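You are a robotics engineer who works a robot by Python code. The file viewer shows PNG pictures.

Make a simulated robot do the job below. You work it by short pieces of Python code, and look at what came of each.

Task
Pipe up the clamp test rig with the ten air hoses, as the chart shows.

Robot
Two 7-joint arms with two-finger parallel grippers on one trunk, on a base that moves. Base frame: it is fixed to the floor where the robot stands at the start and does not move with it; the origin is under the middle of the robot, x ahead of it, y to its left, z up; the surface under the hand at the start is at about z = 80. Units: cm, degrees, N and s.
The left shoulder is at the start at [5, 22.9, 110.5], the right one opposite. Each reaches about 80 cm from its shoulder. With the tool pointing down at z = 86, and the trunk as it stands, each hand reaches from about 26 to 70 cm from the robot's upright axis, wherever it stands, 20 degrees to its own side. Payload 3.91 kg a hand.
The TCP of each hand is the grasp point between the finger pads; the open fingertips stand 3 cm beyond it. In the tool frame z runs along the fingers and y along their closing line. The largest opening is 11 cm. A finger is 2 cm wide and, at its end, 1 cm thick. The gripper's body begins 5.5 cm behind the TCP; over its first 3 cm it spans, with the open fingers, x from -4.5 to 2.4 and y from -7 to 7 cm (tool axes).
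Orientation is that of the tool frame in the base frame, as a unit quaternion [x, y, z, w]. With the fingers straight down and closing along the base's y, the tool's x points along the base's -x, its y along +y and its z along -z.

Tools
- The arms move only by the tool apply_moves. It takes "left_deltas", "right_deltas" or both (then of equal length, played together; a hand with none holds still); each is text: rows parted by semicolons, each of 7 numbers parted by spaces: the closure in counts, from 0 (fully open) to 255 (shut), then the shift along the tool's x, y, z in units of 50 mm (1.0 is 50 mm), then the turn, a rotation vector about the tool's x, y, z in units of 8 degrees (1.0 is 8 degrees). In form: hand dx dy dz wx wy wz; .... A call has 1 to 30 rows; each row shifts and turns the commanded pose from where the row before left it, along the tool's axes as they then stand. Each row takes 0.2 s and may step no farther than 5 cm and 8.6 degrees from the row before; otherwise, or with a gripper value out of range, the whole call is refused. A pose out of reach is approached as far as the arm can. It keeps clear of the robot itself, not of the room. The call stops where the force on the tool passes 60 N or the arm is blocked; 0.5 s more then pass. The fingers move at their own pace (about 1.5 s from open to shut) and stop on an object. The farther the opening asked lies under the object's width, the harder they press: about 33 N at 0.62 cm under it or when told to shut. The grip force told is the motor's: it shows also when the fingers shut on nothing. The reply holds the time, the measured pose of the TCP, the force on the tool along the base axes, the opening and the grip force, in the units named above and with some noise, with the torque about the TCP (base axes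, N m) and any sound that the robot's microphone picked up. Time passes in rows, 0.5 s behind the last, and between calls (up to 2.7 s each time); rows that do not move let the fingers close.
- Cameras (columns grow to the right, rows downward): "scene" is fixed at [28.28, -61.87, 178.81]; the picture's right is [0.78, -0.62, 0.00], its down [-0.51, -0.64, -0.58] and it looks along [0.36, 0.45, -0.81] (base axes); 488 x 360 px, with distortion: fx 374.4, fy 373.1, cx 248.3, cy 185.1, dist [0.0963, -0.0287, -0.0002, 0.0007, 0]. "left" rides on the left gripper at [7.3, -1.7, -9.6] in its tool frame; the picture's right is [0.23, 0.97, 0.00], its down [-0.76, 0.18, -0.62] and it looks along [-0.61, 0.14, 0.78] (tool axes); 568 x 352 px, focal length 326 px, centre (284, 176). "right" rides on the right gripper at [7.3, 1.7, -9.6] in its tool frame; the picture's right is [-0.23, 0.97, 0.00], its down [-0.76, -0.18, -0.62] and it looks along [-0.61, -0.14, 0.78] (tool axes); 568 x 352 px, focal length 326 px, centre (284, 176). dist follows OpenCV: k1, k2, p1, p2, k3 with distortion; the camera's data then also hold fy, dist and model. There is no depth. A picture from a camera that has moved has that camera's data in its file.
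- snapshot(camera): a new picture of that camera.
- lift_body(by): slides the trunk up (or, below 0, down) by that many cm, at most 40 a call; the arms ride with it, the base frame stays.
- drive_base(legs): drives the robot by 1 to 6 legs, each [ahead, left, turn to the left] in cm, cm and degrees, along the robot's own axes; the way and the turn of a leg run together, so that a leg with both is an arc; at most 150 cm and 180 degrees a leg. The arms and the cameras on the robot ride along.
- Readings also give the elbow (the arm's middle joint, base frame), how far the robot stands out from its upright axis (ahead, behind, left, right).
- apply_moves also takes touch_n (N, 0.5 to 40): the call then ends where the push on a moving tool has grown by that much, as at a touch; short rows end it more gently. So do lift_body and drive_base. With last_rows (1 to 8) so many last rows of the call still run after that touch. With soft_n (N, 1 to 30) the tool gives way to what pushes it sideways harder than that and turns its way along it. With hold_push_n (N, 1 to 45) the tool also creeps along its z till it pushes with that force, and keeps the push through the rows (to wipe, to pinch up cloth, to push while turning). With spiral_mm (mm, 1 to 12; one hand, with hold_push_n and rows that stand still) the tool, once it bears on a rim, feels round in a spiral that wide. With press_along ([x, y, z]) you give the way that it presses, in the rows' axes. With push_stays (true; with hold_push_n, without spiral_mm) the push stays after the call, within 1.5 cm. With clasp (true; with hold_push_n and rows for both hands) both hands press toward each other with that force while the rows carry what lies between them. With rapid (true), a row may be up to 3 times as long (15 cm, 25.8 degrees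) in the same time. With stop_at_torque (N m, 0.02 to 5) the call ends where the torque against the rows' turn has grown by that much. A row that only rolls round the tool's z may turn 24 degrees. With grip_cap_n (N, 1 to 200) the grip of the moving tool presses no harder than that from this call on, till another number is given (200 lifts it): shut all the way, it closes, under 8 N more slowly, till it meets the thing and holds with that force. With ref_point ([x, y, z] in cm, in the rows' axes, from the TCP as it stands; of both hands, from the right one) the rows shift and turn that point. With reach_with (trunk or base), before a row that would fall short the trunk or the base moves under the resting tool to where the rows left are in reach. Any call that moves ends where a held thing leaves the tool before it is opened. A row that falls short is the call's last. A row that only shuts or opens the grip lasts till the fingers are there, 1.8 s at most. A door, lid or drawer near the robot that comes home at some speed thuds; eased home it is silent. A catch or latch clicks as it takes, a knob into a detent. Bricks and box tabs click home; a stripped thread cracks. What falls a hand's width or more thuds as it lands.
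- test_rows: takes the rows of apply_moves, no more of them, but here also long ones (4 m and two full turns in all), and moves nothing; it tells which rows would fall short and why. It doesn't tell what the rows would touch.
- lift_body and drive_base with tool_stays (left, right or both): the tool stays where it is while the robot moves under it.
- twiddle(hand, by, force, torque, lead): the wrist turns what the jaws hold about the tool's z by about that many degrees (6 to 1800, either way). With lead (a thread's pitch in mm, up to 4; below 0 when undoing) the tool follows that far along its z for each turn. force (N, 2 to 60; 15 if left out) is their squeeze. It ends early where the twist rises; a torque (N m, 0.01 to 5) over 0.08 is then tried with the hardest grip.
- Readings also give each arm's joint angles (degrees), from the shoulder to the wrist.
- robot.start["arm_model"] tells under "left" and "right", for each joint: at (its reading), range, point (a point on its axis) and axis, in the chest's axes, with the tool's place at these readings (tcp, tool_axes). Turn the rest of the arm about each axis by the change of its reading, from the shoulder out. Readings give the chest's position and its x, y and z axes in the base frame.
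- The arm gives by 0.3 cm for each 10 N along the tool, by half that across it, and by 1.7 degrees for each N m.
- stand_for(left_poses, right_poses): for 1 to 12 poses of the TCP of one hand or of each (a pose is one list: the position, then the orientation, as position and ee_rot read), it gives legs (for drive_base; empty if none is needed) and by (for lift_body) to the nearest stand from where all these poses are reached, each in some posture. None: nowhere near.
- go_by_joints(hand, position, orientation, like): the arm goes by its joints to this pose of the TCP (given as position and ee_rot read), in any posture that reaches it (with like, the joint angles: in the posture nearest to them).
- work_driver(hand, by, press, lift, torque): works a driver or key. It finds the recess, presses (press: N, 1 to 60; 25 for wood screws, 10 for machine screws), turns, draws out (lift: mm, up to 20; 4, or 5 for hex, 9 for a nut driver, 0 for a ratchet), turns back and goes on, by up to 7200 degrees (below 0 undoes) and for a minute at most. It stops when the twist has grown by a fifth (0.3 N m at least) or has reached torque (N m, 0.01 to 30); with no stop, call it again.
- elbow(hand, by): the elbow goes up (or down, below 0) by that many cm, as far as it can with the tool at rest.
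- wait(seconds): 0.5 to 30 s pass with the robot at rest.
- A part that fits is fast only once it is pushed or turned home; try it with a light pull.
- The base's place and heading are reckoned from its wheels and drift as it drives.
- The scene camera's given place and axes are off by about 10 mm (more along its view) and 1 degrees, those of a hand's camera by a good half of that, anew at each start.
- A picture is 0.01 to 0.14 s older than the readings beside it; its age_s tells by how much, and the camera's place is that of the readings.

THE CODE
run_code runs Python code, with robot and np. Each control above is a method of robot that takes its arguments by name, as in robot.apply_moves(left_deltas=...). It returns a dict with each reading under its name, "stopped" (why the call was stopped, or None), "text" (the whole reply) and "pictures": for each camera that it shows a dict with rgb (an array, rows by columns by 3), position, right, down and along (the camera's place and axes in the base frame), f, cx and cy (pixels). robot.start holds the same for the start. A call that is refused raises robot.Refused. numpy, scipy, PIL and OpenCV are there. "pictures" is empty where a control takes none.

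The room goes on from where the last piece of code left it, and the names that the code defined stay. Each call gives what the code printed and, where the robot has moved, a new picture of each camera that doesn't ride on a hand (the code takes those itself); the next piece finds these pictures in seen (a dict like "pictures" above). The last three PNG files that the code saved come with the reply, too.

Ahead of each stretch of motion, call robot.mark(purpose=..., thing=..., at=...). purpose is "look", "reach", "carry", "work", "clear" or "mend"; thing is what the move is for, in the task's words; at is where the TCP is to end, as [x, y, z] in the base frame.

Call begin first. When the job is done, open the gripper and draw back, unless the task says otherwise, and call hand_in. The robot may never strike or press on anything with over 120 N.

Request:
begin()

```text
The code runs in /workdir/runs/start0.
time: 0.0
left_position: [49.09, 7.92, 119.31]
left_ee_rot: [0.0, 1.0, 0.0, 0.001]
left_wrist_force: [-1.1, 0.5, -0.5]
left_wrist_torque: [0.03, 0.02, -0.02]
left_opening: 10.99
left_gripper_force: 0.1
left_joint angles: [120.7, 14.8, -87.1, 62.7, -67.2, 112.4, -126.7]
left_elbow: [31.4, 28.94, 126.23]
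right_position: [35.64, -37.52, 120.45]
right_ee_rot: [0.0, 1.0, 0.0, 0.0]
right_wrist_force: [0.2, 0.1, -0.1]
right_wrist_torque: [0.05, 0.03, 0.0]
right_opening: 11.0
right_gripper_force: 0.0
right_joint angles: [-6.1, 127.3, 31.3, 93.9, -49.6, 106.1, -157.5]
right_elbow: [8.88, -46.92, 129.79]
trunk travel left (down, up): [-32.5, 17.8]
robot x, y, heading: [0.18, -0.23, -0.0]
stands out: [53.8, 29.5, 35.3, 54.1]
chest position: [0.04, 0.16, 110.55]
chest axes: [[1.0, 0.0, 0.0], [0.0, 1.0, 0.0], [0.0, 0.0, 1.0]]
at 0 s; pictures: scene
```

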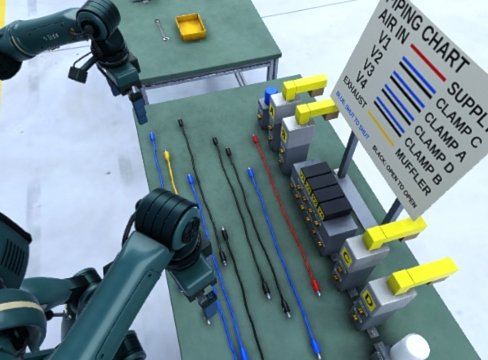

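```python
from PIL import Image
import cv2, json
print(robot.start.keys())
for k,v in robot.start.items():
    if k not in ('pictures','text'): print(k, v)
pics={}
for c in ['scene','left','right']:
    r=robot.snapshot(camera=c)
    p=r['pictures'][c]
    pics[c]=p
    print(c,{k:v for k,v in p.items() if k!='rgb'})
    im=Image.fromarray(p['rgb']); im=im.resize((im.width*3,im.height*3),Image.LANCZOS); im.save(f'{c}0.png')
```

```text
dict_keys(['stopped', 'text', 'time', 'left_position', 'left_ee_rot', 'left_wrist_force', 'left_wrist_torque', 'left_opening', 'left_gripper_force', 'left_joint angles', 'left_elbow', 'right_position', 'right_ee_rot', 'right_wrist_force', 'right_wrist_torque', 'right_opening', 'right_gripper_force', 'right_joint angles', 'right_elbow', 'trunk travel left (down, up)', 'robot x, y, heading', 'stands out', 'chest position', 'chest axes', 'pictures', 'arm_model'])
stopped None
time 0.0
left_position [49.09, 7.92, 119.31]
left_ee_rot [0.0, 1.0, 0.0, 0.001]
left_wrist_force [-1.1, 0.5, -0.5]
left_wrist_torque [0.03, 0.02, -0.02]
left_opening 10.99
left_gripper_force 0.1
left_joint angles [120.7, 14.8, -87.1, 62.7, -67.2, 112.4, -126.7]
left_elbow [31.4, 28.94, 126.23]
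right_position [35.64, -37.52, 120.45]
right_ee_rot [0.0, 1.0, 0.0, 0.0]
right_wrist_force [0.2, 0.1, -0.1]
right_wrist_torque [0.05, 0.03, 0.0]
right_opening 11.0
right_gripper_force 0.0
right_joint angles [-6.1, 127.3, 31.3, 93.9, -49.6, 106.1, -157.5]
right_elbow [8.88, -46.92, 129.79]
trunk travel left (down, up) [-32.5, 17.8]
robot x, y, heading [0.18, -0.23, -0.0]
stands out [53.8, 29.5, 35.3, 54.1]
chest position [0.04, 0.16, 110.55]
chest axes [[1.0, 0.0, 0.0], [0.0, 1.0, 0.0], [0.0, 0.0, 1.0]]
arm_model {'left': {'at': [120.72, 14.84, -87.11, 62.69, -67.18, 112.37, -126.72], 'range': [[-66.0, 170.0], [-23.0, 147.0], [-147.0, 147.0], [2.0, 144.0], [-164.0, 164.0], [-115.0, 115.0], [-172.0, 172.0]], 'point': [[5.0, 16.46, 0.0], [5.0, 22.9, 0.0], [12.73, 25.28, 4.59], [31.15, 28.91, 15.66], [37.76, 23.14, 20.03], [49.06, 8.04, 27.81], [49.06, 8.04, 22.31]], 'axis': [[0.0, -1.0, 0.0], [-0.5109, 0.0, 0.8597], [-0.831, -0.2561, -0.4938], [0.5213, -0.0488, -0.852], [-0.5537, 0.7403, -0.3812], [0.8007, 0.5991, 0.0005], [-0.0008, 0.0003, 1.0]], 'slides': [False, False, False, False, False, False, False], 'tcp': [49.07, 8.03, 8.81], 'tool_axes': [[-1.0, -0.0016, -0.0008], [-0.0016, 1.0, -0.0003], [0.0008, -0.0003, -1.0]]}, 'right': {'at': [-6.13, 127.29, 31.27, 93.9, -49.57, 106.1, -157.51], 'range': [[-66.0, 170.0], [-23.0, 147.0], [-147.0, 147.0], [2.0, 144.0], [-164.0, 164.0], [-115.0, 115.0], [-172.0, 172.0]], 'point': [[5.0, -16.46, 0.0], [5.0, -22.9, 0.0], [5.6, -30.3, 5.6], [8.79, -46.93, 19.31], [17.56, -44.95, 23.22], [35.67, -37.44, 28.88], [35.67, -37.44, 23.38]], 'axis': [[0.0, -1.0, 0.0], [-0.9943, 0.0, 0.1068], [0.0647, -0.7956, 0.6023], [-0.4434, 0.5178, 0.7316], [0.8875, 0.3678, 0.2775], [-0.383, 0.9238, 0.0004], [0.0001, 0.0005, -1.0]], 'slides': [False,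 False, False, False, False, False, False], 'tcp': [35.67, -37.44, 9.88], 'tool_axes': [[-1.0, -0.0006, -0.0001], [-0.0006, 1.0, 0.0005], [0.0001, 0.0005, -1.0]]}}
scene {'position': array([ 28.28, -61.87, 178.81]), 'right': array([ 0.7809, -0.6247,  0.    ]), 'down': array([-0.5087, -0.6359, -0.5804]), 'along': array([ 0.3626,  0.4532, -0.8143]), 'f': 374.4, 'cx': 248.3, 'cy': 185.1, 'fy': 373.1, 'dist': array([ 0.0963, -0.0287, -0.0002,  0.0007,  0.    ]), 'model': 'radial', 'age_s': 0.048}
left {'position': array([ 41.87,   6.29, 128.91]), 'right': array([-2.292e-01,  9.734e-01,  2.000e-04]), 'down': array([0.7598, 0.1788, 0.6251]), 'along': array([ 0.6084,  0.1435, -0.7806]), 'f': 326.1, 'cx': 284.0, 'cy': 176.0, 'age_s': 0.044}
right {'position': array([ 28.36, -35.88, 129.86]), 'right': array([2.272e-01, 9.739e-01, 9.000e-04]), 'down': array([ 0.7616, -0.1782,  0.6232]), 'along': array([ 0.6069, -0.141 , -0.7821]), 'f': 326.1, 'cx': 284.0, 'cy': 176.0, 'age_s': 0.02}
at 0 s; pictures: scene0.png, left0.png, right0.png
```

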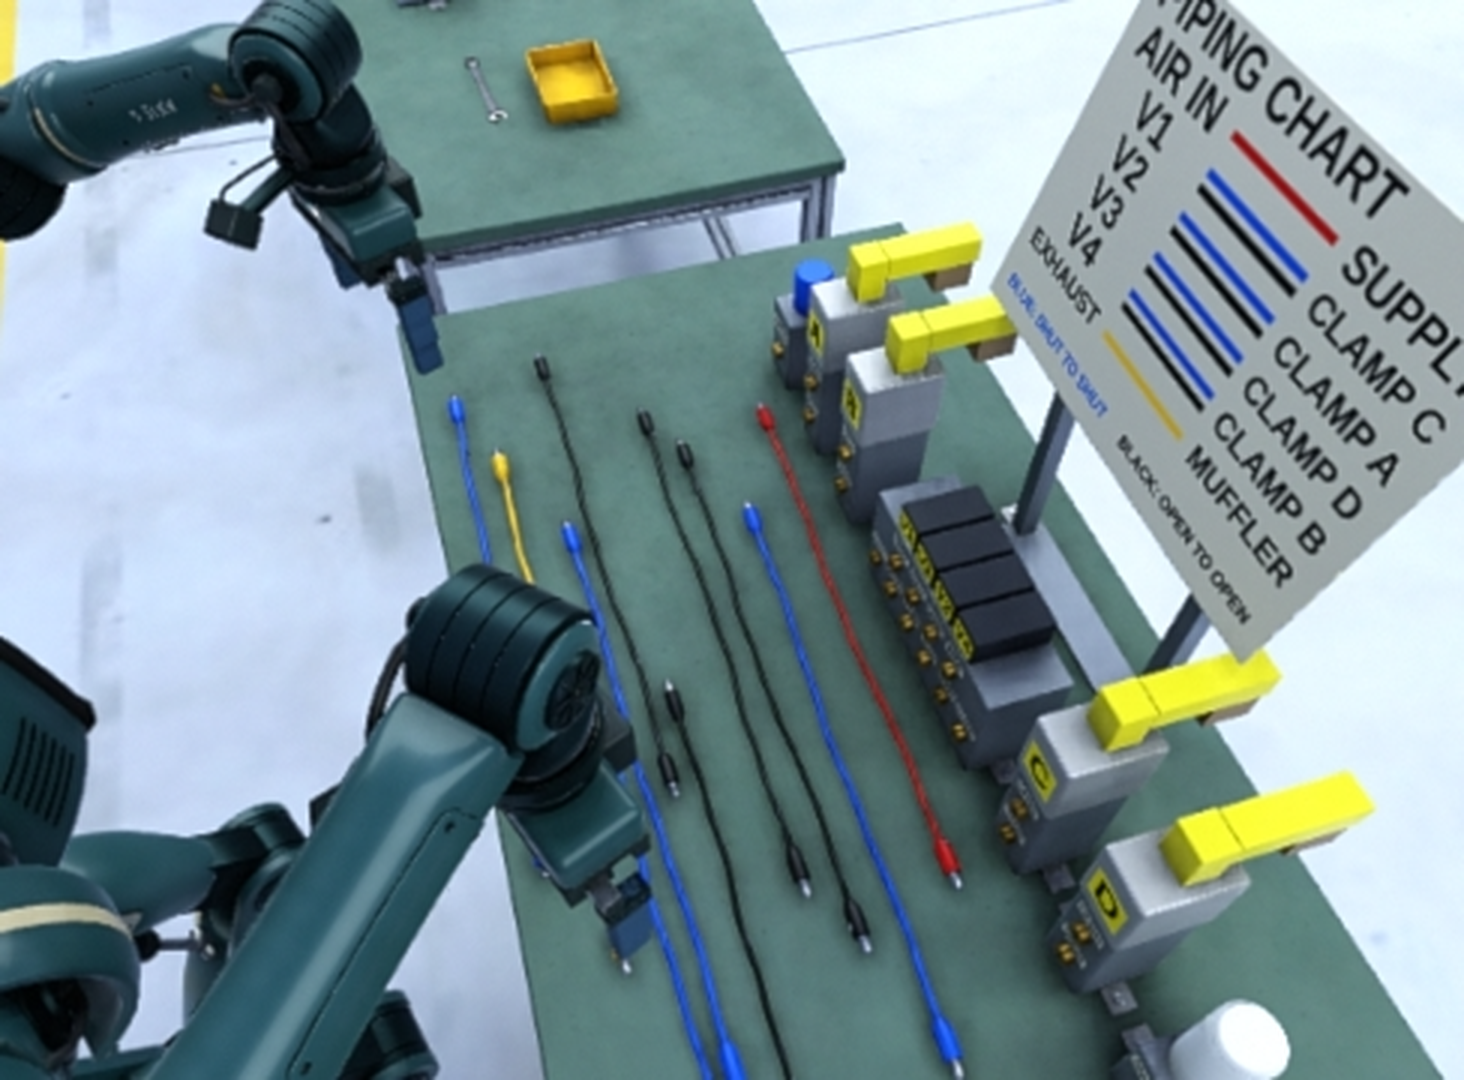

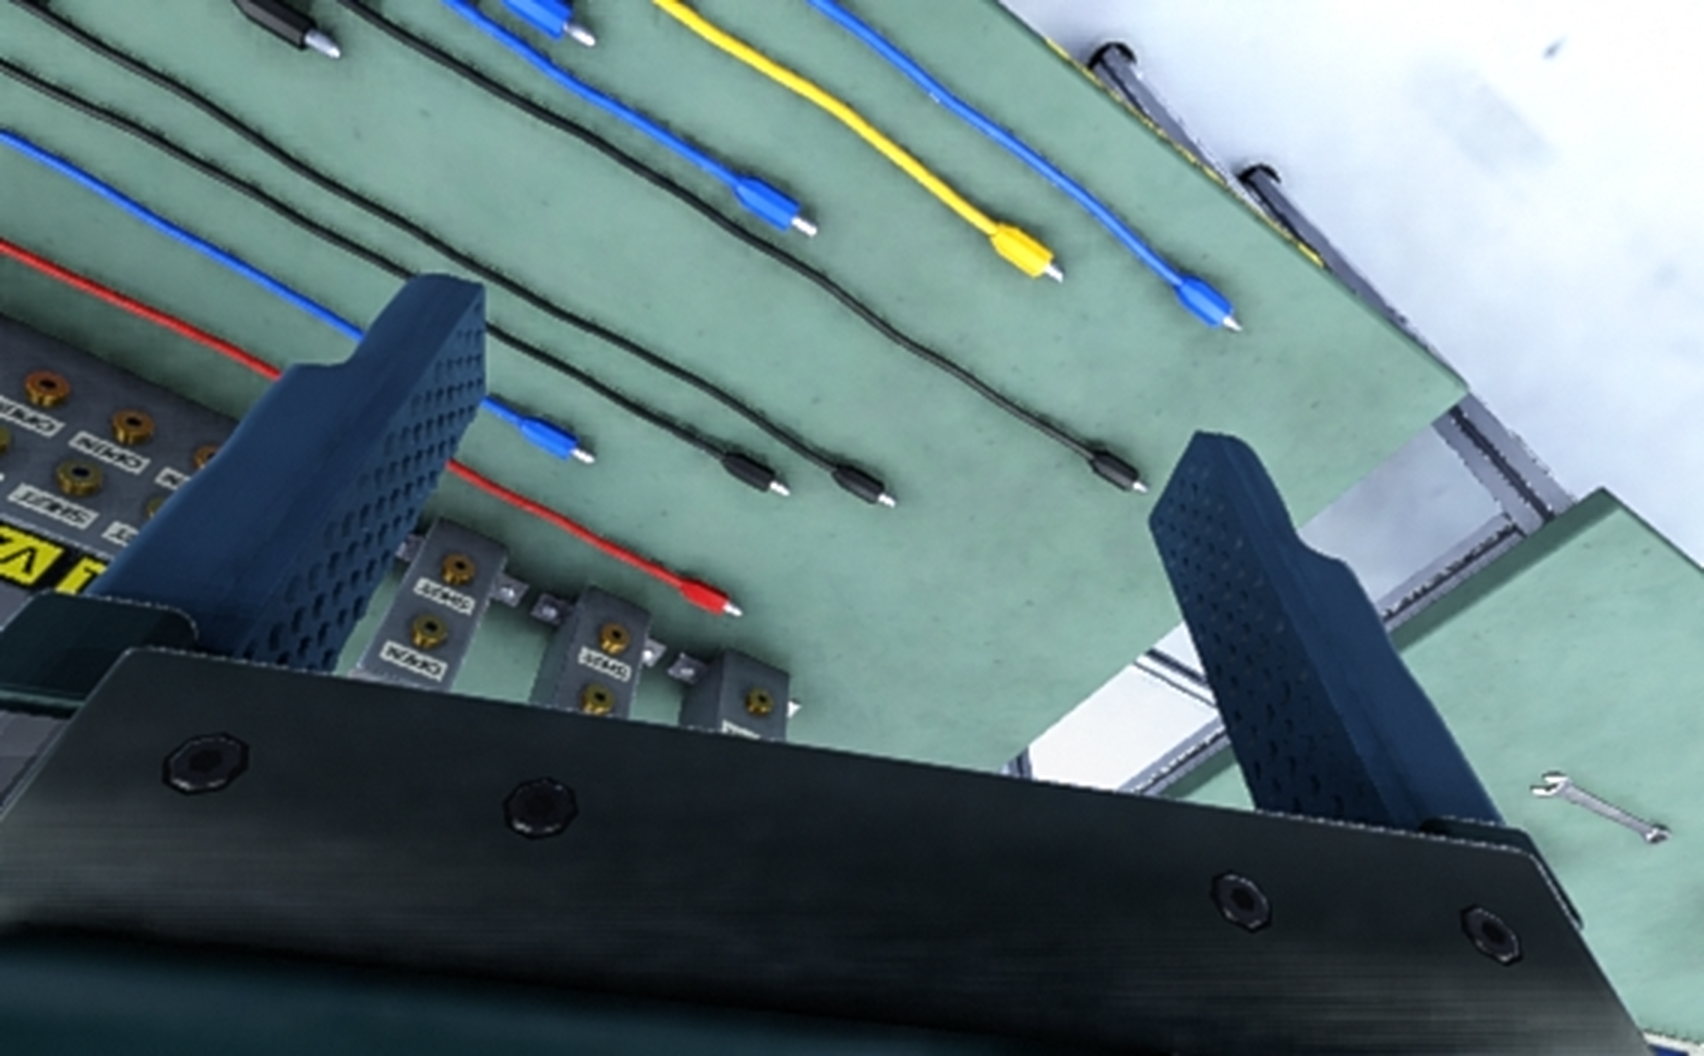

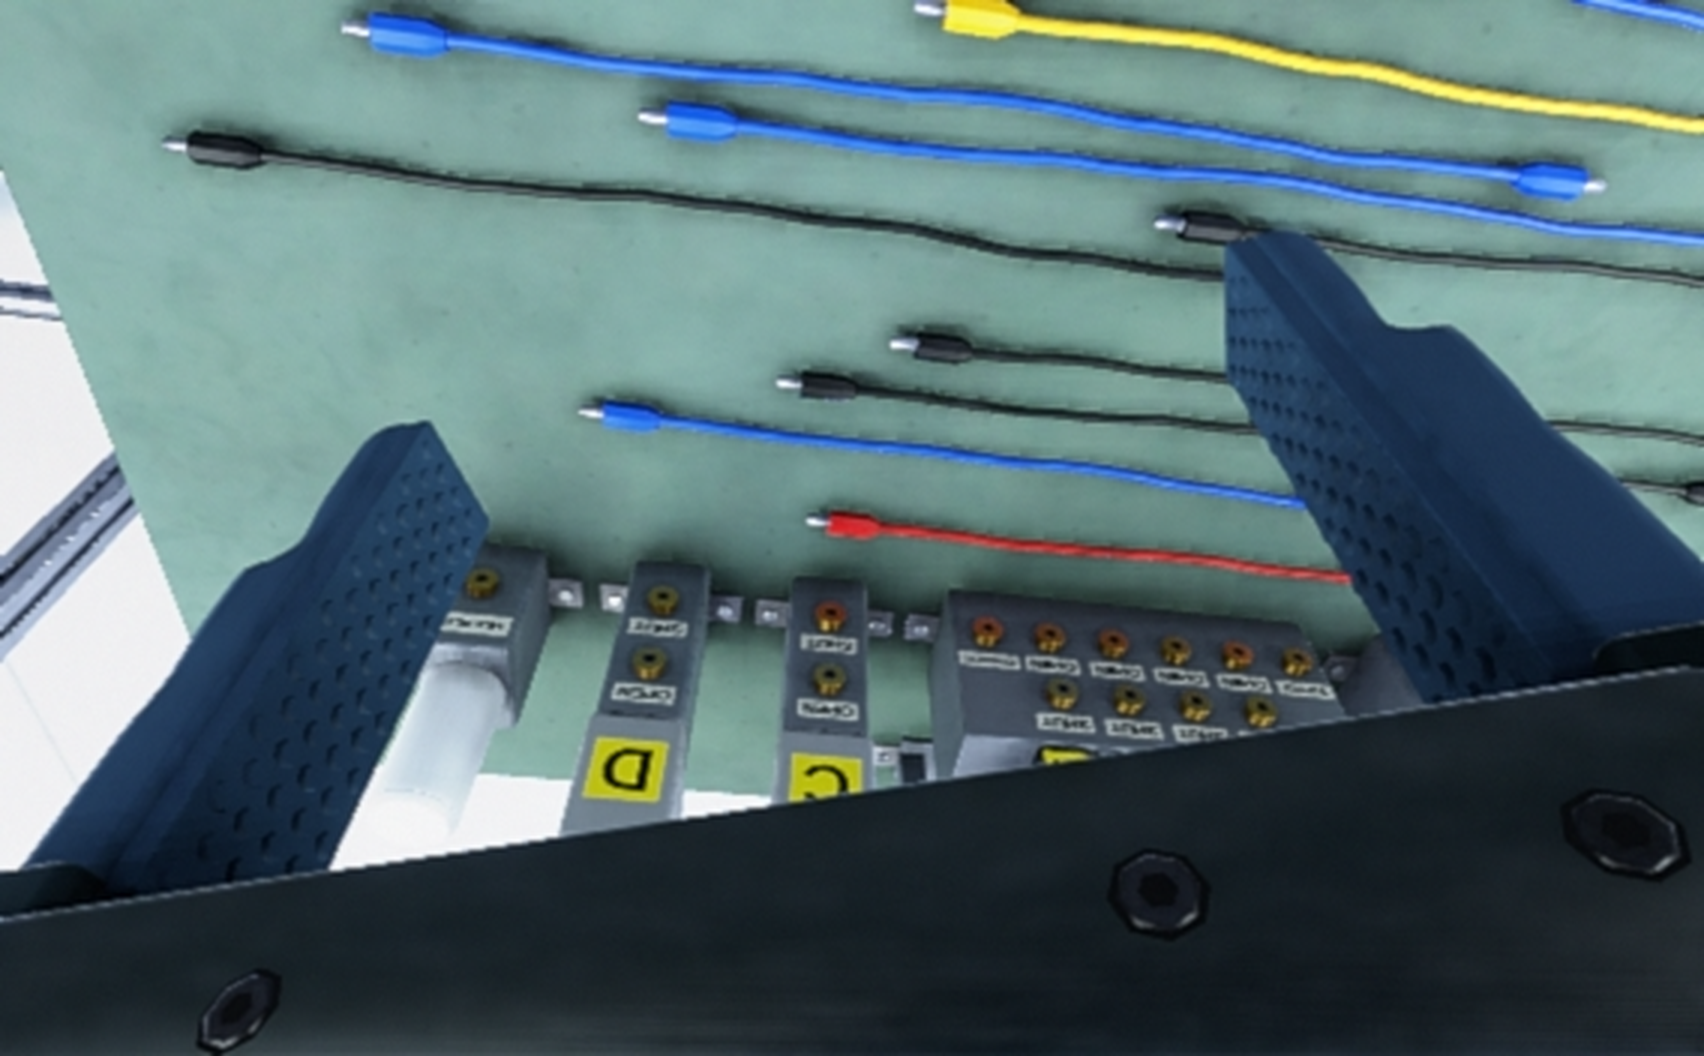

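```python
from scipy.spatial.transform import Rotation as Rot
def snap(c,n=1):
    ims=[]
    for i in range(n):
        r=robot.snapshot(camera=c); p=r['pictures'][c]; ims.append(p['rgb'].astype(np.float32))
    p=dict(p); p['rgb']=np.clip(np.mean(ims,0),0,255).astype(np.uint8); p['f32']=np.mean(ims,0)
    p['reading']={k:v for k,v in r.items() if k not in('pictures',)}
    return p
def crop(p,box,s,name,rot=False,gamma=1.0,grid=False):
    a=p['rgb'] if isinstance(p,dict) else p
    if gamma!=1: a=(255*(a/255.)**gamma).astype(np.uint8)
    im=Image.fromarray(a).crop(box); im=im.resize((int(im.width*s),int(im.height*s)),Image.BICUBIC)
    if rot: im=im.rotate(180)
    im.save(name); return im
P0={c:snap(c,8) for c in ['scene','left','right']}
print(P0['scene']['reading'])
crop(P0['scene'],(240,60,488,360),5,'a.png')
crop(P0['right'],(130,170,470,290),5,'b.png',rot=True,gamma=0.8)
crop(P0['left'],(0,90,300,260),5,'c.png',rot=True,gamma=0.8)
```

```text
{'stopped': None, 'text': 'taken', 'taken': ''}
at 0 s; pictures: a.png, b.png, c.png
```

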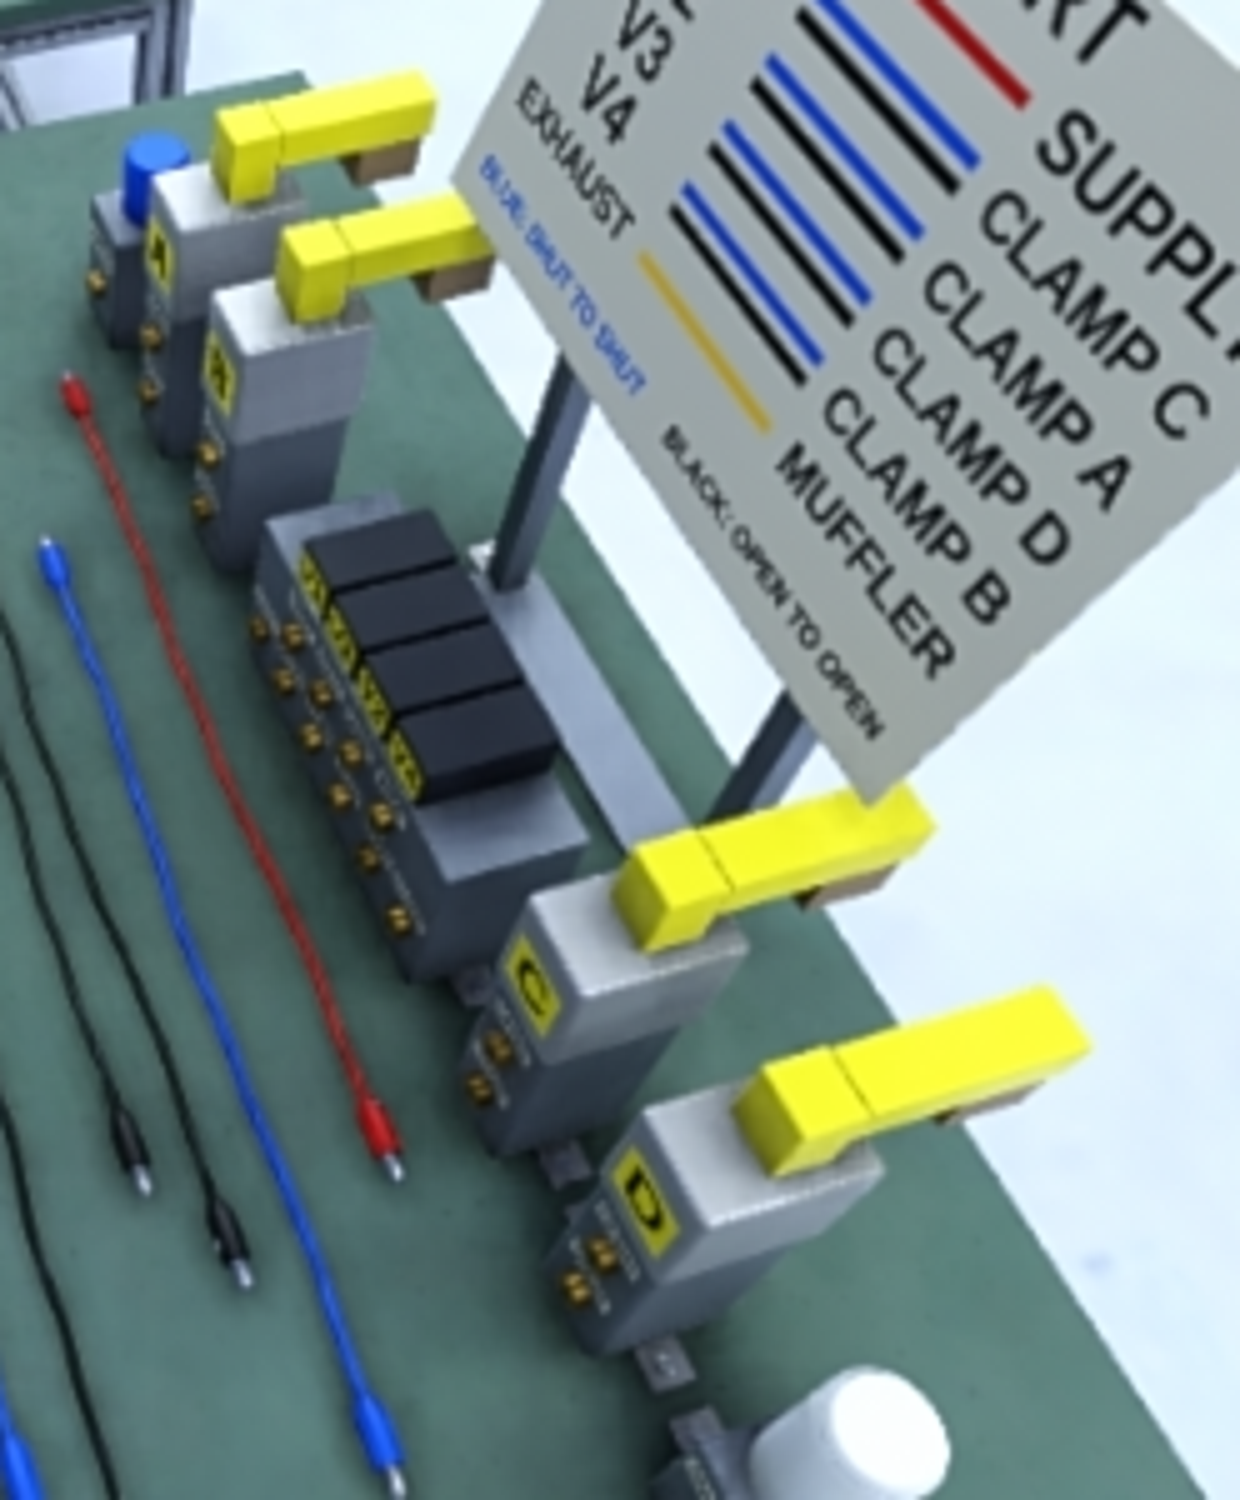

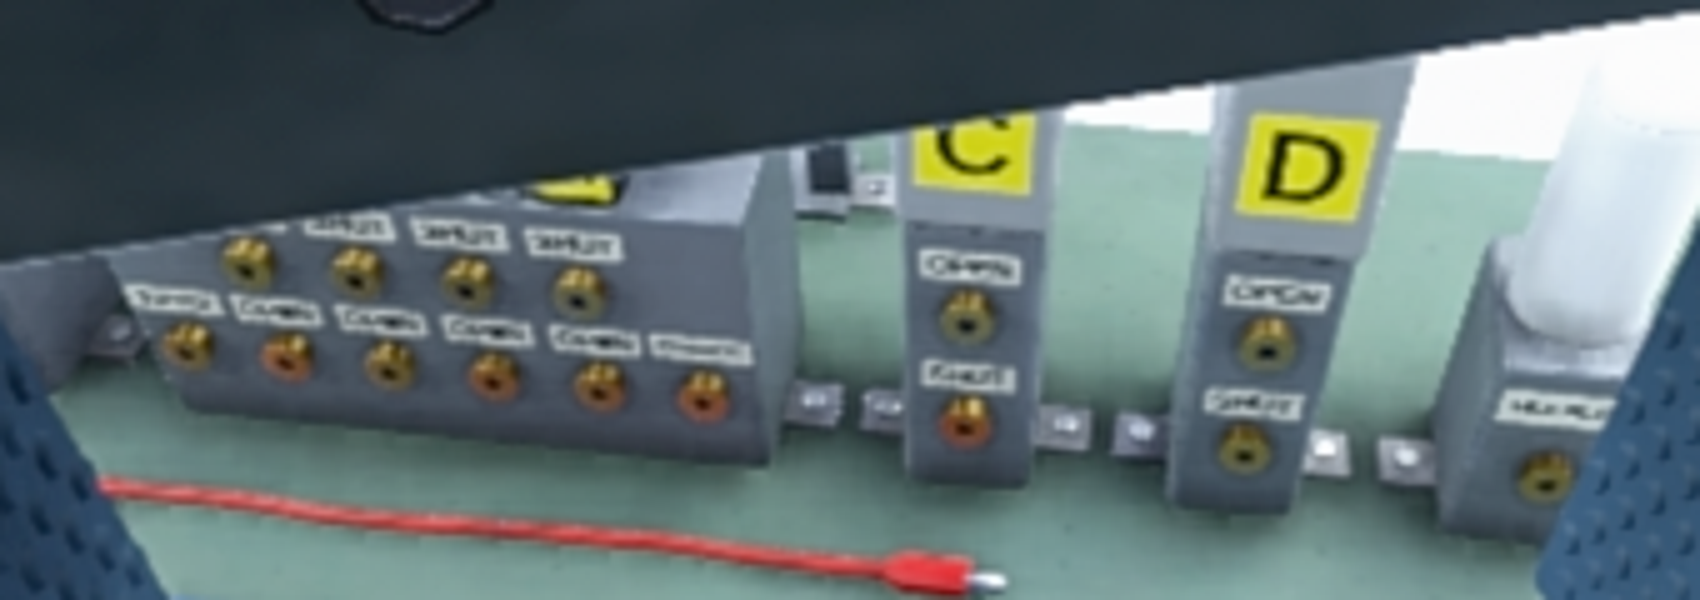

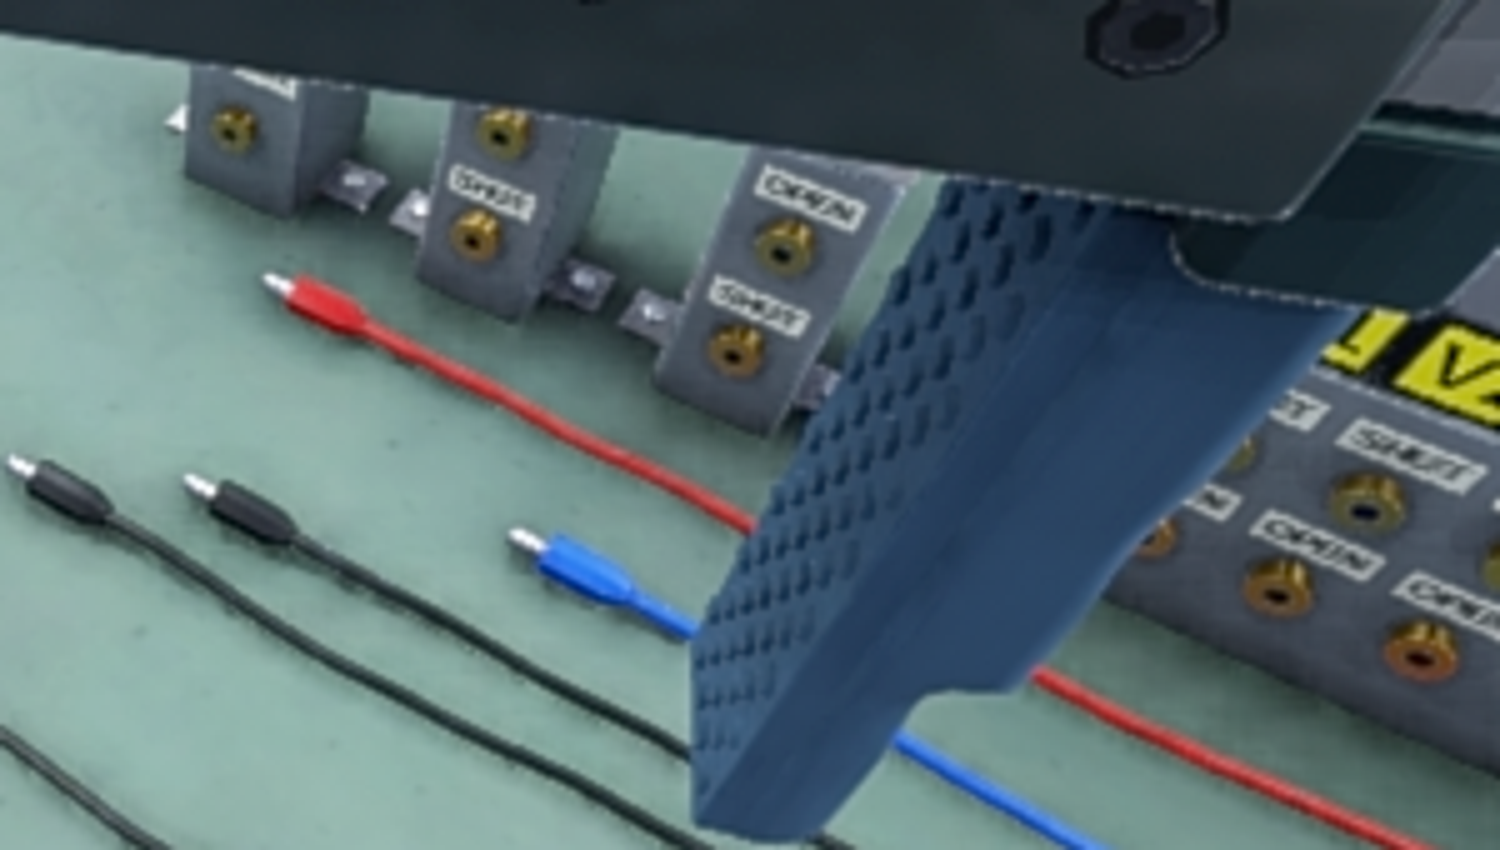

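```python
def ray(p,u,v):
    if 'dist' in p:
        K=np.array([[p['f'],0,p['cx']],[0,p['fy'],p['cy']],[0,0,1]])
        x,y=cv2.undistortPoints(np.array([[[u,v]]],float),K,np.array(p['dist']))[0,0]
    else:
        x=(u-p['cx'])/p['f']; y=(v-p['cy'])/p['f']
    d=np.array(p['along'])+x*np.array(p['right'])+y*np.array(p['down'])
    return np.array(p['position'],float), d/np.linalg.norm(d)
def proj(p,X):
    X=np.asarray(X,float); d=X-np.array(p['position'])
    z=d@np.array(p['along']); x=d@np.array(p['right'])/z; y=d@np.array(p['down'])/z
    if 'dist' in p:
        k1,k2,p1,p2,k3=p['dist']; r2=x*x+y*y; s=1+k1*r2+k2*r2*r2+k3*r2**3
        x,y=x*s+2*p1*x*y+p2*(r2+2*x*x), y*s+p1*(r2+2*y*y)+2*p2*x*y
        return np.stack([p['cx']+p['f']*x,p['cy']+p['fy']*y],-1)
    return np.stack([p['cx']+p['f']*x,p['cy']+p['f']*y],-1)
def onz(p,u,v,z):
    o,d=ray(p,u,v); return o+d*(z-o[2])/d[2]
def tri(obs):
    A=np.zeros((3,3)); b=np.zeros(3)
    for p,u,v in obs:
        o,d=ray(p,u,v); M=np.eye(3)-np.outer(d,d); A+=M; b+=M@o
    X=np.linalg.solve(A,b)
    return X,[np.round(proj(p,X)-[u,v],1) for p,u,v in obs]
np.set_printoptions(precision=2,suppress=True,linewidth=160)
S,L,Rr=P0['scene'],P0['left'],P0['right']
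def s3(u,v): return ((u+.5)/3-.5,(v+.5)/3-.5)
# tips
tips_S={'blue1L':(455,397),'yelL':(499,450),'blk1L':(541,355),'blue2L':(568,521),'blk3L':(642,408),'blk4L':(683,440),'blue4L':(748,503),'redL':(761,404),
 'blk1R':(675,796),'blk2L':(669,681),'blk3R':(808,895),'blk4R':(869,950),'redR':(959,887),'blue4R':(960,1078),'yelR':(628,974)}
tips_L={'blue1L':(1240,329),'yelL':(1062,277),'blk1L':(1146,489),'blue2L':(816,231),'blk3L':(896,502),'blk4L':(789,491),'blue4L':(593,459),'redL':(742,612),'blk2L':(339,52),'blue3L':(594,42)}
tips_R={'yelR':(915,8),'blue3R':(342,28),'blue3L':(1606,186),'blue2R':(640,117),'blk2R':(164,144),'blk1R':(1156,222),'blk3R':(891,343),'blk4R':(777,383),'blue4R':(579,411),'redR':(807,521)}
for k in sorted(set(tips_S)|set(tips_L)|set(tips_R)):
    obs=[]
    for p,t in ((S,tips_S),(L,tips_L),(Rr,tips_R)):
        if k in t: obs.append((p,*s3(*t[k])))
    print(k,[onz(*o,80.6) for o in obs], tri(obs) if len(obs)>1 else '')
# ports
def sa(u,v): return (240+(u+.5)/5-.5,60+(v+.5)/5-.5)
def rb(u,v): return (130+(1699-u+.5)/5-.5,170+(599-v+.5)/5-.5)
def lc(u,v): return (0+(1499-u+.5)/5-.5,90+(849-v+.5)/5-.5)
pS={'SUP':(95,282),'A_O':(150,335),'A_S':(148,392),'B_O':(208,452),'B_S':(202,505),'IN':(258,628),'V1O':(282,680),'V2O':(310,736),'V3O':(338,795),'V4O':(368,857),'EXH':(398,920),'V1S':(292,634),'V2S':(320,690),'V3S':(349,750),'V4S':(380,813),'C_O':(497,1048),'C_S':(478,1087),'D_O':(601,1253),'D_S':(574,1288)}
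pR={'IN':(186,349),'V1O':(285,359),'V2O':(389,369),'V3O':(493,380),'V4O':(599,392),'EXH':(703,402),'V1S':(247,269),'V2S':(355,278),'V3S':(466,289),'V4S':(579,299),'C_O':(967,323),'C_S':(965,428),'D_O':(1267,351),'D_S':(1244,455),'MUF':(1546,483)}
pL={'SUP':(232,132),'A_O':(503,136),'A_S':(474,241),'B_O':(783,253),'B_S':(733,356),'V2S':(1366,510),'V2O':(1277,594),'V3O':(1419,657)}
PORT0={}
for k in list(pS)+['MUF']:
    obs=[]
    if k in pS: obs.append((S,*sa(*pS[k])))
    if k in pR: obs.append((Rr,*rb(*pR[k])))
    if k in pL: obs.append((L,*lc(*pL[k])))
    if len(obs)>1:
        X,e=tri(obs); PORT0[k]=X; print(k,X,e)
```

```text
blk1L [array([71.39, 32.15, 80.6 ]), array([72.36, 31.92, 80.6 ])] (array([70.97, 30.84, 82.26]), [array([ 0.3, -0.8]), array([-0.2, -1.7])])
blk1R [array([ 49.75, -24.5 ,  80.6 ]), array([ 50.45, -24.97,  80.6 ])] (array([ 49.1 , -25.64,  83.6 ]), [array([ 0., -0.]), array([-0.1, -0.1])])
blk2L [array([ 56.51, -14.36,  80.6 ]), array([ 57.82, -13.96,  80.6 ])] (array([ 57.27, -14.07,  80.24]), [array([ 1.5, -1.5]), array([-0. , -5.1])])
blk2R [array([ 35.41, -72.14,  80.6 ])] 
blk3L [array([75.92, 17.34, 80.6 ]), array([76.83, 17.27, 80.6 ])] (array([75.86, 16.94, 81.42]), [array([ 0.4, -0.9]), array([-0.2, -1.8])])
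blk3R [array([ 53.39, -39.19,  80.6 ]), array([ 54.12, -39.67,  80.6 ])] (array([ 52.97, -39.58,  82.62]), [array([ 0.1, -0.5]), array([-0.6, -0.5])])
blk4L [array([76.69, 10.3 , 80.6 ]), array([77.51, 10.66, 80.6 ])] (array([77.06, 10.54, 80.63]), [array([ 0.4, -1. ]), array([-0.2, -2. ])])
blk4R [array([ 54.41, -45.95,  80.6 ]), array([ 55.13, -46.58,  80.6 ])] (array([ 53.98, -46.21,  82.54]), [array([ 0.1, -0.4]), array([-0.5, -0.5])])
blue1L [array([59.62, 32.48, 80.6 ]), array([61.14, 32.46, 80.6 ])] (array([59.78, 31.29, 82.26]), [array([ 1.1, -1.5]), array([ 0.5, -4.4])])
blue2L [array([59.76,  8.69, 80.6 ]), array([61.06,  8.89, 80.6 ])] (array([60.34,  8.8 , 80.76]), [array([ 1.2, -1.4]), array([ 0.4, -4.2])])
blue2R [array([ 39.52, -48.99,  80.6 ])] 
blue3L [array([54.74, -2.7 , 80.6 ]), array([53.72, -2.82, 80.6 ])] (array([54.38, -2.62, 80.26]), [array([ 1.3, -3.3]), array([-1. ,  3.1])])
blue3R [array([ 32.75, -60.85,  80.6 ])] 
blue4L [array([76.75, -1.66, 80.6 ]), array([77.86, -1.2 , 80.6 ])] (array([77.33, -1.3 , 80.51]), [array([ 0.7, -1.3]), array([-0.2, -2.8])])
blue4R [array([ 53.41, -57.62,  80.6 ]), array([ 54.29, -58.41,  80.6 ])] (array([ 53.1 , -57.61,  82.5 ]), [array([ 0.3, -0.9]), array([-0.9, -0.9])])
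redL [array([87.32,  9.06, 80.6 ]), array([88.27,  9.49, 80.6 ])] (array([87.68,  9.33, 80.68]), [array([ 0.3, -1.1]), array([-0.3, -1.9])])
redR [array([ 64.26, -46.87,  80.6 ]), array([ 65.28, -47.48,  80.6 ])] (array([ 63.62, -47.08,  82.63]), [array([ 0.1, -0.6]), array([-0.7, -0.5])])
yelL [array([59.3 , 22.17, 80.6 ]), array([60.53, 21.96, 80.6 ])] (array([59.51, 21.45, 81.74]), [array([ 1.1, -1.2]), array([ 0.6, -3.7])])
yelR [array([ 37.28, -34.76,  80.6 ]), array([ 37.9 , -35.19,  80.6 ])] (array([ 37.27, -35.29,  82.83]), [array([ 0.5, -0.8]), array([-0.9, -1.6])])
SUP [91.77 11.65 84.94] [array([ 0. , -0.2]), array([-0. , -0.3])]
A_O [88.03  1.65 89.99] [array([ 0. , -0.1]), array([-0. , -0.2])]
A_S [88.21  1.64 84.5 ] [array([ 0.1, -0.3]), array([-0.1, -0.5])]
B_O [84.66 -7.97 89.57] [array([ 0.2, -0.4]), array([-0.1, -0.8])]
B_S [84.68 -7.95 84.28] [array([ 0.2, -0.4]), array([-0.1, -0.7])]
IN [ 80.09 -18.15  85.39] [array([0.1, 0.1]), array([0.2, 0.1])]
V1O [ 78.56 -21.93  85.47] [array([0.1, 0.2]), array([0.3, 0.1])]
V2O [ 78.43 -25.27  83.93] [array([ 1.3, -0.7]), array([ 1.4, -1.3]), array([-1.4, -1.5])]
V3O [ 76.98 -29.22  83.81] [array([ 1.5, -0.8]), array([ 1.5, -1.3]), array([-1.7, -1.8])]
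V4O [ 74.26 -33.62  85.2 ] [array([0.1, 0.1]), array([0.1, 0.1])]
EXH [ 72.77 -37.43  85.24] [array([0. , 0.1]), array([0.1, 0. ])]
V1S [ 78.86 -21.83  89.8 ] [array([0.2, 0.3]), array([0.6, 0.2])]
V2S [ 78.46 -25.22  88.69] [array([ 1.2, -0.5]), array([ 1.6, -1.2]), array([-1.5, -1.1])]
V3S [ 75.84 -29.63  89.89] [array([0.1, 0.3]), array([0.5, 0.2])]
V4S [ 74.29 -33.59  89.95] [array([0.1, 0.4]), array([0.5, 0.2])]
C_O [ 69.02 -46.78  90.69] [array([ 0., -0.]), array([-0.1, -0. ])]
C_S [ 69.11 -46.77  85.35] [array([0. , 0.2]), array([0.2, 0.1])]
D_O [ 65.43 -56.52  90.59] [array([ 0., -0.]), array([-0.1, -0. ])]
D_S [ 65.35 -56.5   85.37] [array([ 0. , -0.1]), array([-0.1, -0.1])]
at 0 s; pictures: none, as the robot has not moved
```

```python
from scipy.optimize import least_squares
def adj(p,d):
    q=dict(p); R=Rot.from_rotvec(np.radians(d[3:])).as_matrix()
    q['position']=np.array(p['position'])+d[:3]
    for k in('right','down','along'): q[k]=R@np.array(p[k])
    return q
names=list(pS)+['MUF']; tn=sorted(set(tips_S)|set(tips_L)|set(tips_R))
grp={'SUP':0,'A_O':1,'A_S':1,'B_O':2,'B_S':2,'C_O':4,'C_S':4,'D_O':5,'D_S':5,'MUF':6}
mcol={'IN':2.5,'V1':1.5,'V2':.5,'V3':-.5,'V4':-1.5,'EX':-2.5}
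def portmodel(g):
    ox,oy,yaw,zl,dzc,dzm,pitch,zlm=g[:8]; ls=g[8:14]
    n=np.array([np.cos(yaw),np.sin(yaw),0]); l=np.array([-n[1],n[0],0]); o=np.array([ox,oy,0.])
    out={}
    for k in names:
        if k in grp:
            gi=grp[k]; ll=ls[gi if gi<3 else gi-1]; z=zl+(dzc if k.endswith('_O') else 0)
        else:
            ll=mcol[k[:2]]*pitch; z=zlm+(dzm if k.endswith('S') else 0)
        out[k]=o+ll*l+[0,0,z]
    return out,o,n,l
def res(x):
    cams=[adj(S,x[0:6]),adj(L,x[6:12]),adj(Rr,x[12:18])]
    g=x[18:32]; zt=x[32]; T=x[33:].reshape(-1,2)
    pm,_,_,_=portmodel(g); r=[]
    for c,t,f in ((cams[0],pS,sa),(cams[1],pL,lc),(cams[2],pR,rb)):
        for k,uv in t.items(): r+=list((proj(c,pm[k])-f(*uv))/0.4)
    for c,t in zip(cams,(tips_S,tips_L,tips_R)):
        for k,uv in t.items(): r+=list((proj(c,[*T[tn.index(k)],zt])-s3(*uv))/0.7)
    r+=list(x[0:3]/1.0)+list(x[3:6]/0.7)+list(x[6:9]/.4)+list(x[9:12]/.4)+list(x[12:15]/.4)+list(x[15:18]/.4)
    r.append((zt-80.65)/1.0)
    return np.array(r)
T0=[]
for k in tn:
    for p,t in ((Rr,tips_R),(L,tips_L),(S,tips_S)):
        if k in t: T0+=list(onz(p,*s3(*t[k]),80.6)[:2]); break
x0=np.r_[np.zeros(18),76.4,-27.8,np.radians(-21),84.5,5.2,4.5,4.2,84.5,42,31.5,21,-21,-31.5,-42,80.6,T0]
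sol=least_squares(res,x0); x=sol.x
print(np.sqrt(np.mean(sol.fun**2)),x[:18].reshape(3,6),x[18:33],np.degrees(x[20]))
pm,O,N,Lv=portmodel(x[18:32]); zt=x[32]
S1,L1,R1=adj(S,x[0:6]),adj(L,x[6:12]),adj(Rr,x[12:18])
def toB(X): d=np.asarray(X)-O; return np.array([d@N,d@Lv,d[2]])
def frB(b): return O+b[0]*N+b[1]*Lv+np.array([0,0,b[2]])
for k in pm: print(k,toB(pm[k]))
TIP0={k:toB([*x[33:].reshape(-1,2)[i],zt]) for i,k in enumerate(tn)}
for k in tn: print(k,TIP0[k])
print('robot',toB([0.18,-.23,0]))
def ortho(p,z,n0=-55,n1=25,l0=70,l1=-70,s=10):
    nn=np.arange(n1,n0,-1/s); ll=np.arange(l0,l1,-1/s)
    NN,LL=np.meshgrid(nn,ll,indexing='ij')
    X=O+NN[...,None]*N+LL[...,None]*Lv+np.array([0,0,z])
    uv=proj(p,X).astype(np.float32)
    im=cv2.remap(p['rgb'],uv[...,0],uv[...,1],cv2.INTER_CUBIC)
    for v in range(int(np.ceil(n0/10))*10,int(n1)+1,10):
        y=int((n1-v)*s); cv2.line(im,(0,y),(15,y),(255,0,255),1); cv2.putText(im,str(v),(18,y+4),0,.45,(255,0,255),1)
    for v in range(int(np.ceil(l1/10))*10,int(l0)+1,10):
        xx=int((l0-v)*s); cv2.line(im,(xx,0),(xx,15),(255,0,255),1); cv2.putText(im,str(v),(xx-10,28),0,.45,(255,0,255),1)
    return im
for nm,p in (('a',S1),('b',L1),('c',R1)): Image.fromarray(ortho(p,zt-.3)).save(nm+'.png')
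```

```text
0.5603578052295222 [[ 1.13 -1.31 -0.4   0.5   0.08 -0.08]
 [-0.61  0.05  0.6  -0.16 -0.28 -0.11]
 [ 0.43  0.16 -0.48  0.03 -0.17 -0.41]] [ 78.13 -27.8   -0.37  83.92   5.38   4.77   4.24  83.96  42.47  31.29  20.71 -20.79 -31.4  -42.58  80.32] -21.3134431176143
SUP [-0.   42.47 83.92]
A_O [ 0.   31.29 89.31]
A_S [ 0.   31.29 83.92]
B_O [-0.   20.71 89.31]
B_S [-0.   20.71 83.92]
IN [ 0.   10.61 83.96]
V1O [ 0.    6.37 83.96]
V2O [-0.    2.12 83.96]
V3O [ 0.   -2.12 83.96]
V4O [-0.   -6.37 83.96]
EXH [ -0.   -10.61  83.96]
V1S [ 0.    6.37 88.73]
V2S [-0.    2.12 88.73]
V3S [ 0.   -2.12 88.73]
V4S [-0.   -6.37 88.73]
C_O [  0.   -20.79  89.31]
C_S [  0.   -20.79  83.92]
D_O [  0.   -31.4   89.31]
D_S [  0.   -31.4   83.92]
MUF [ -0.   -42.58  83.92]
blk1L [-26.92  53.99  80.32]
blk1R [-26.31  -7.22  80.32]
blk2L [-23.82   4.94  80.32]
blk2R [-23.5  -56.47  80.32]
blk3L [-17.24  41.71  80.32]
blk3R [-17.66 -19.62  80.32]
blk4L [-14.08  35.64  80.32]
blk4R [-14.27 -25.66  80.32]
blue1L [-37.85  50.28  80.32]
blue2L [-29.19  27.87  80.32]
blue2R [-27.9  -33.46  80.32]
blue3L [-31.02  14.59  80.32]
blue3R [-29.99 -46.9   80.32]
blue4L [-9.43 24.45 80.32]
blue4R [-10.93 -36.93  80.32]
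redL [-3.45 38.47 80.32]
redR [ -4.62 -22.9   80.32]
yelL [-34.53  40.14  80.32]
yelR [-34.34 -21.24  80.32]
robot [-82.64  -2.65   0.  ]
at 0 s; pictures: a.png, b.png, c.png
```

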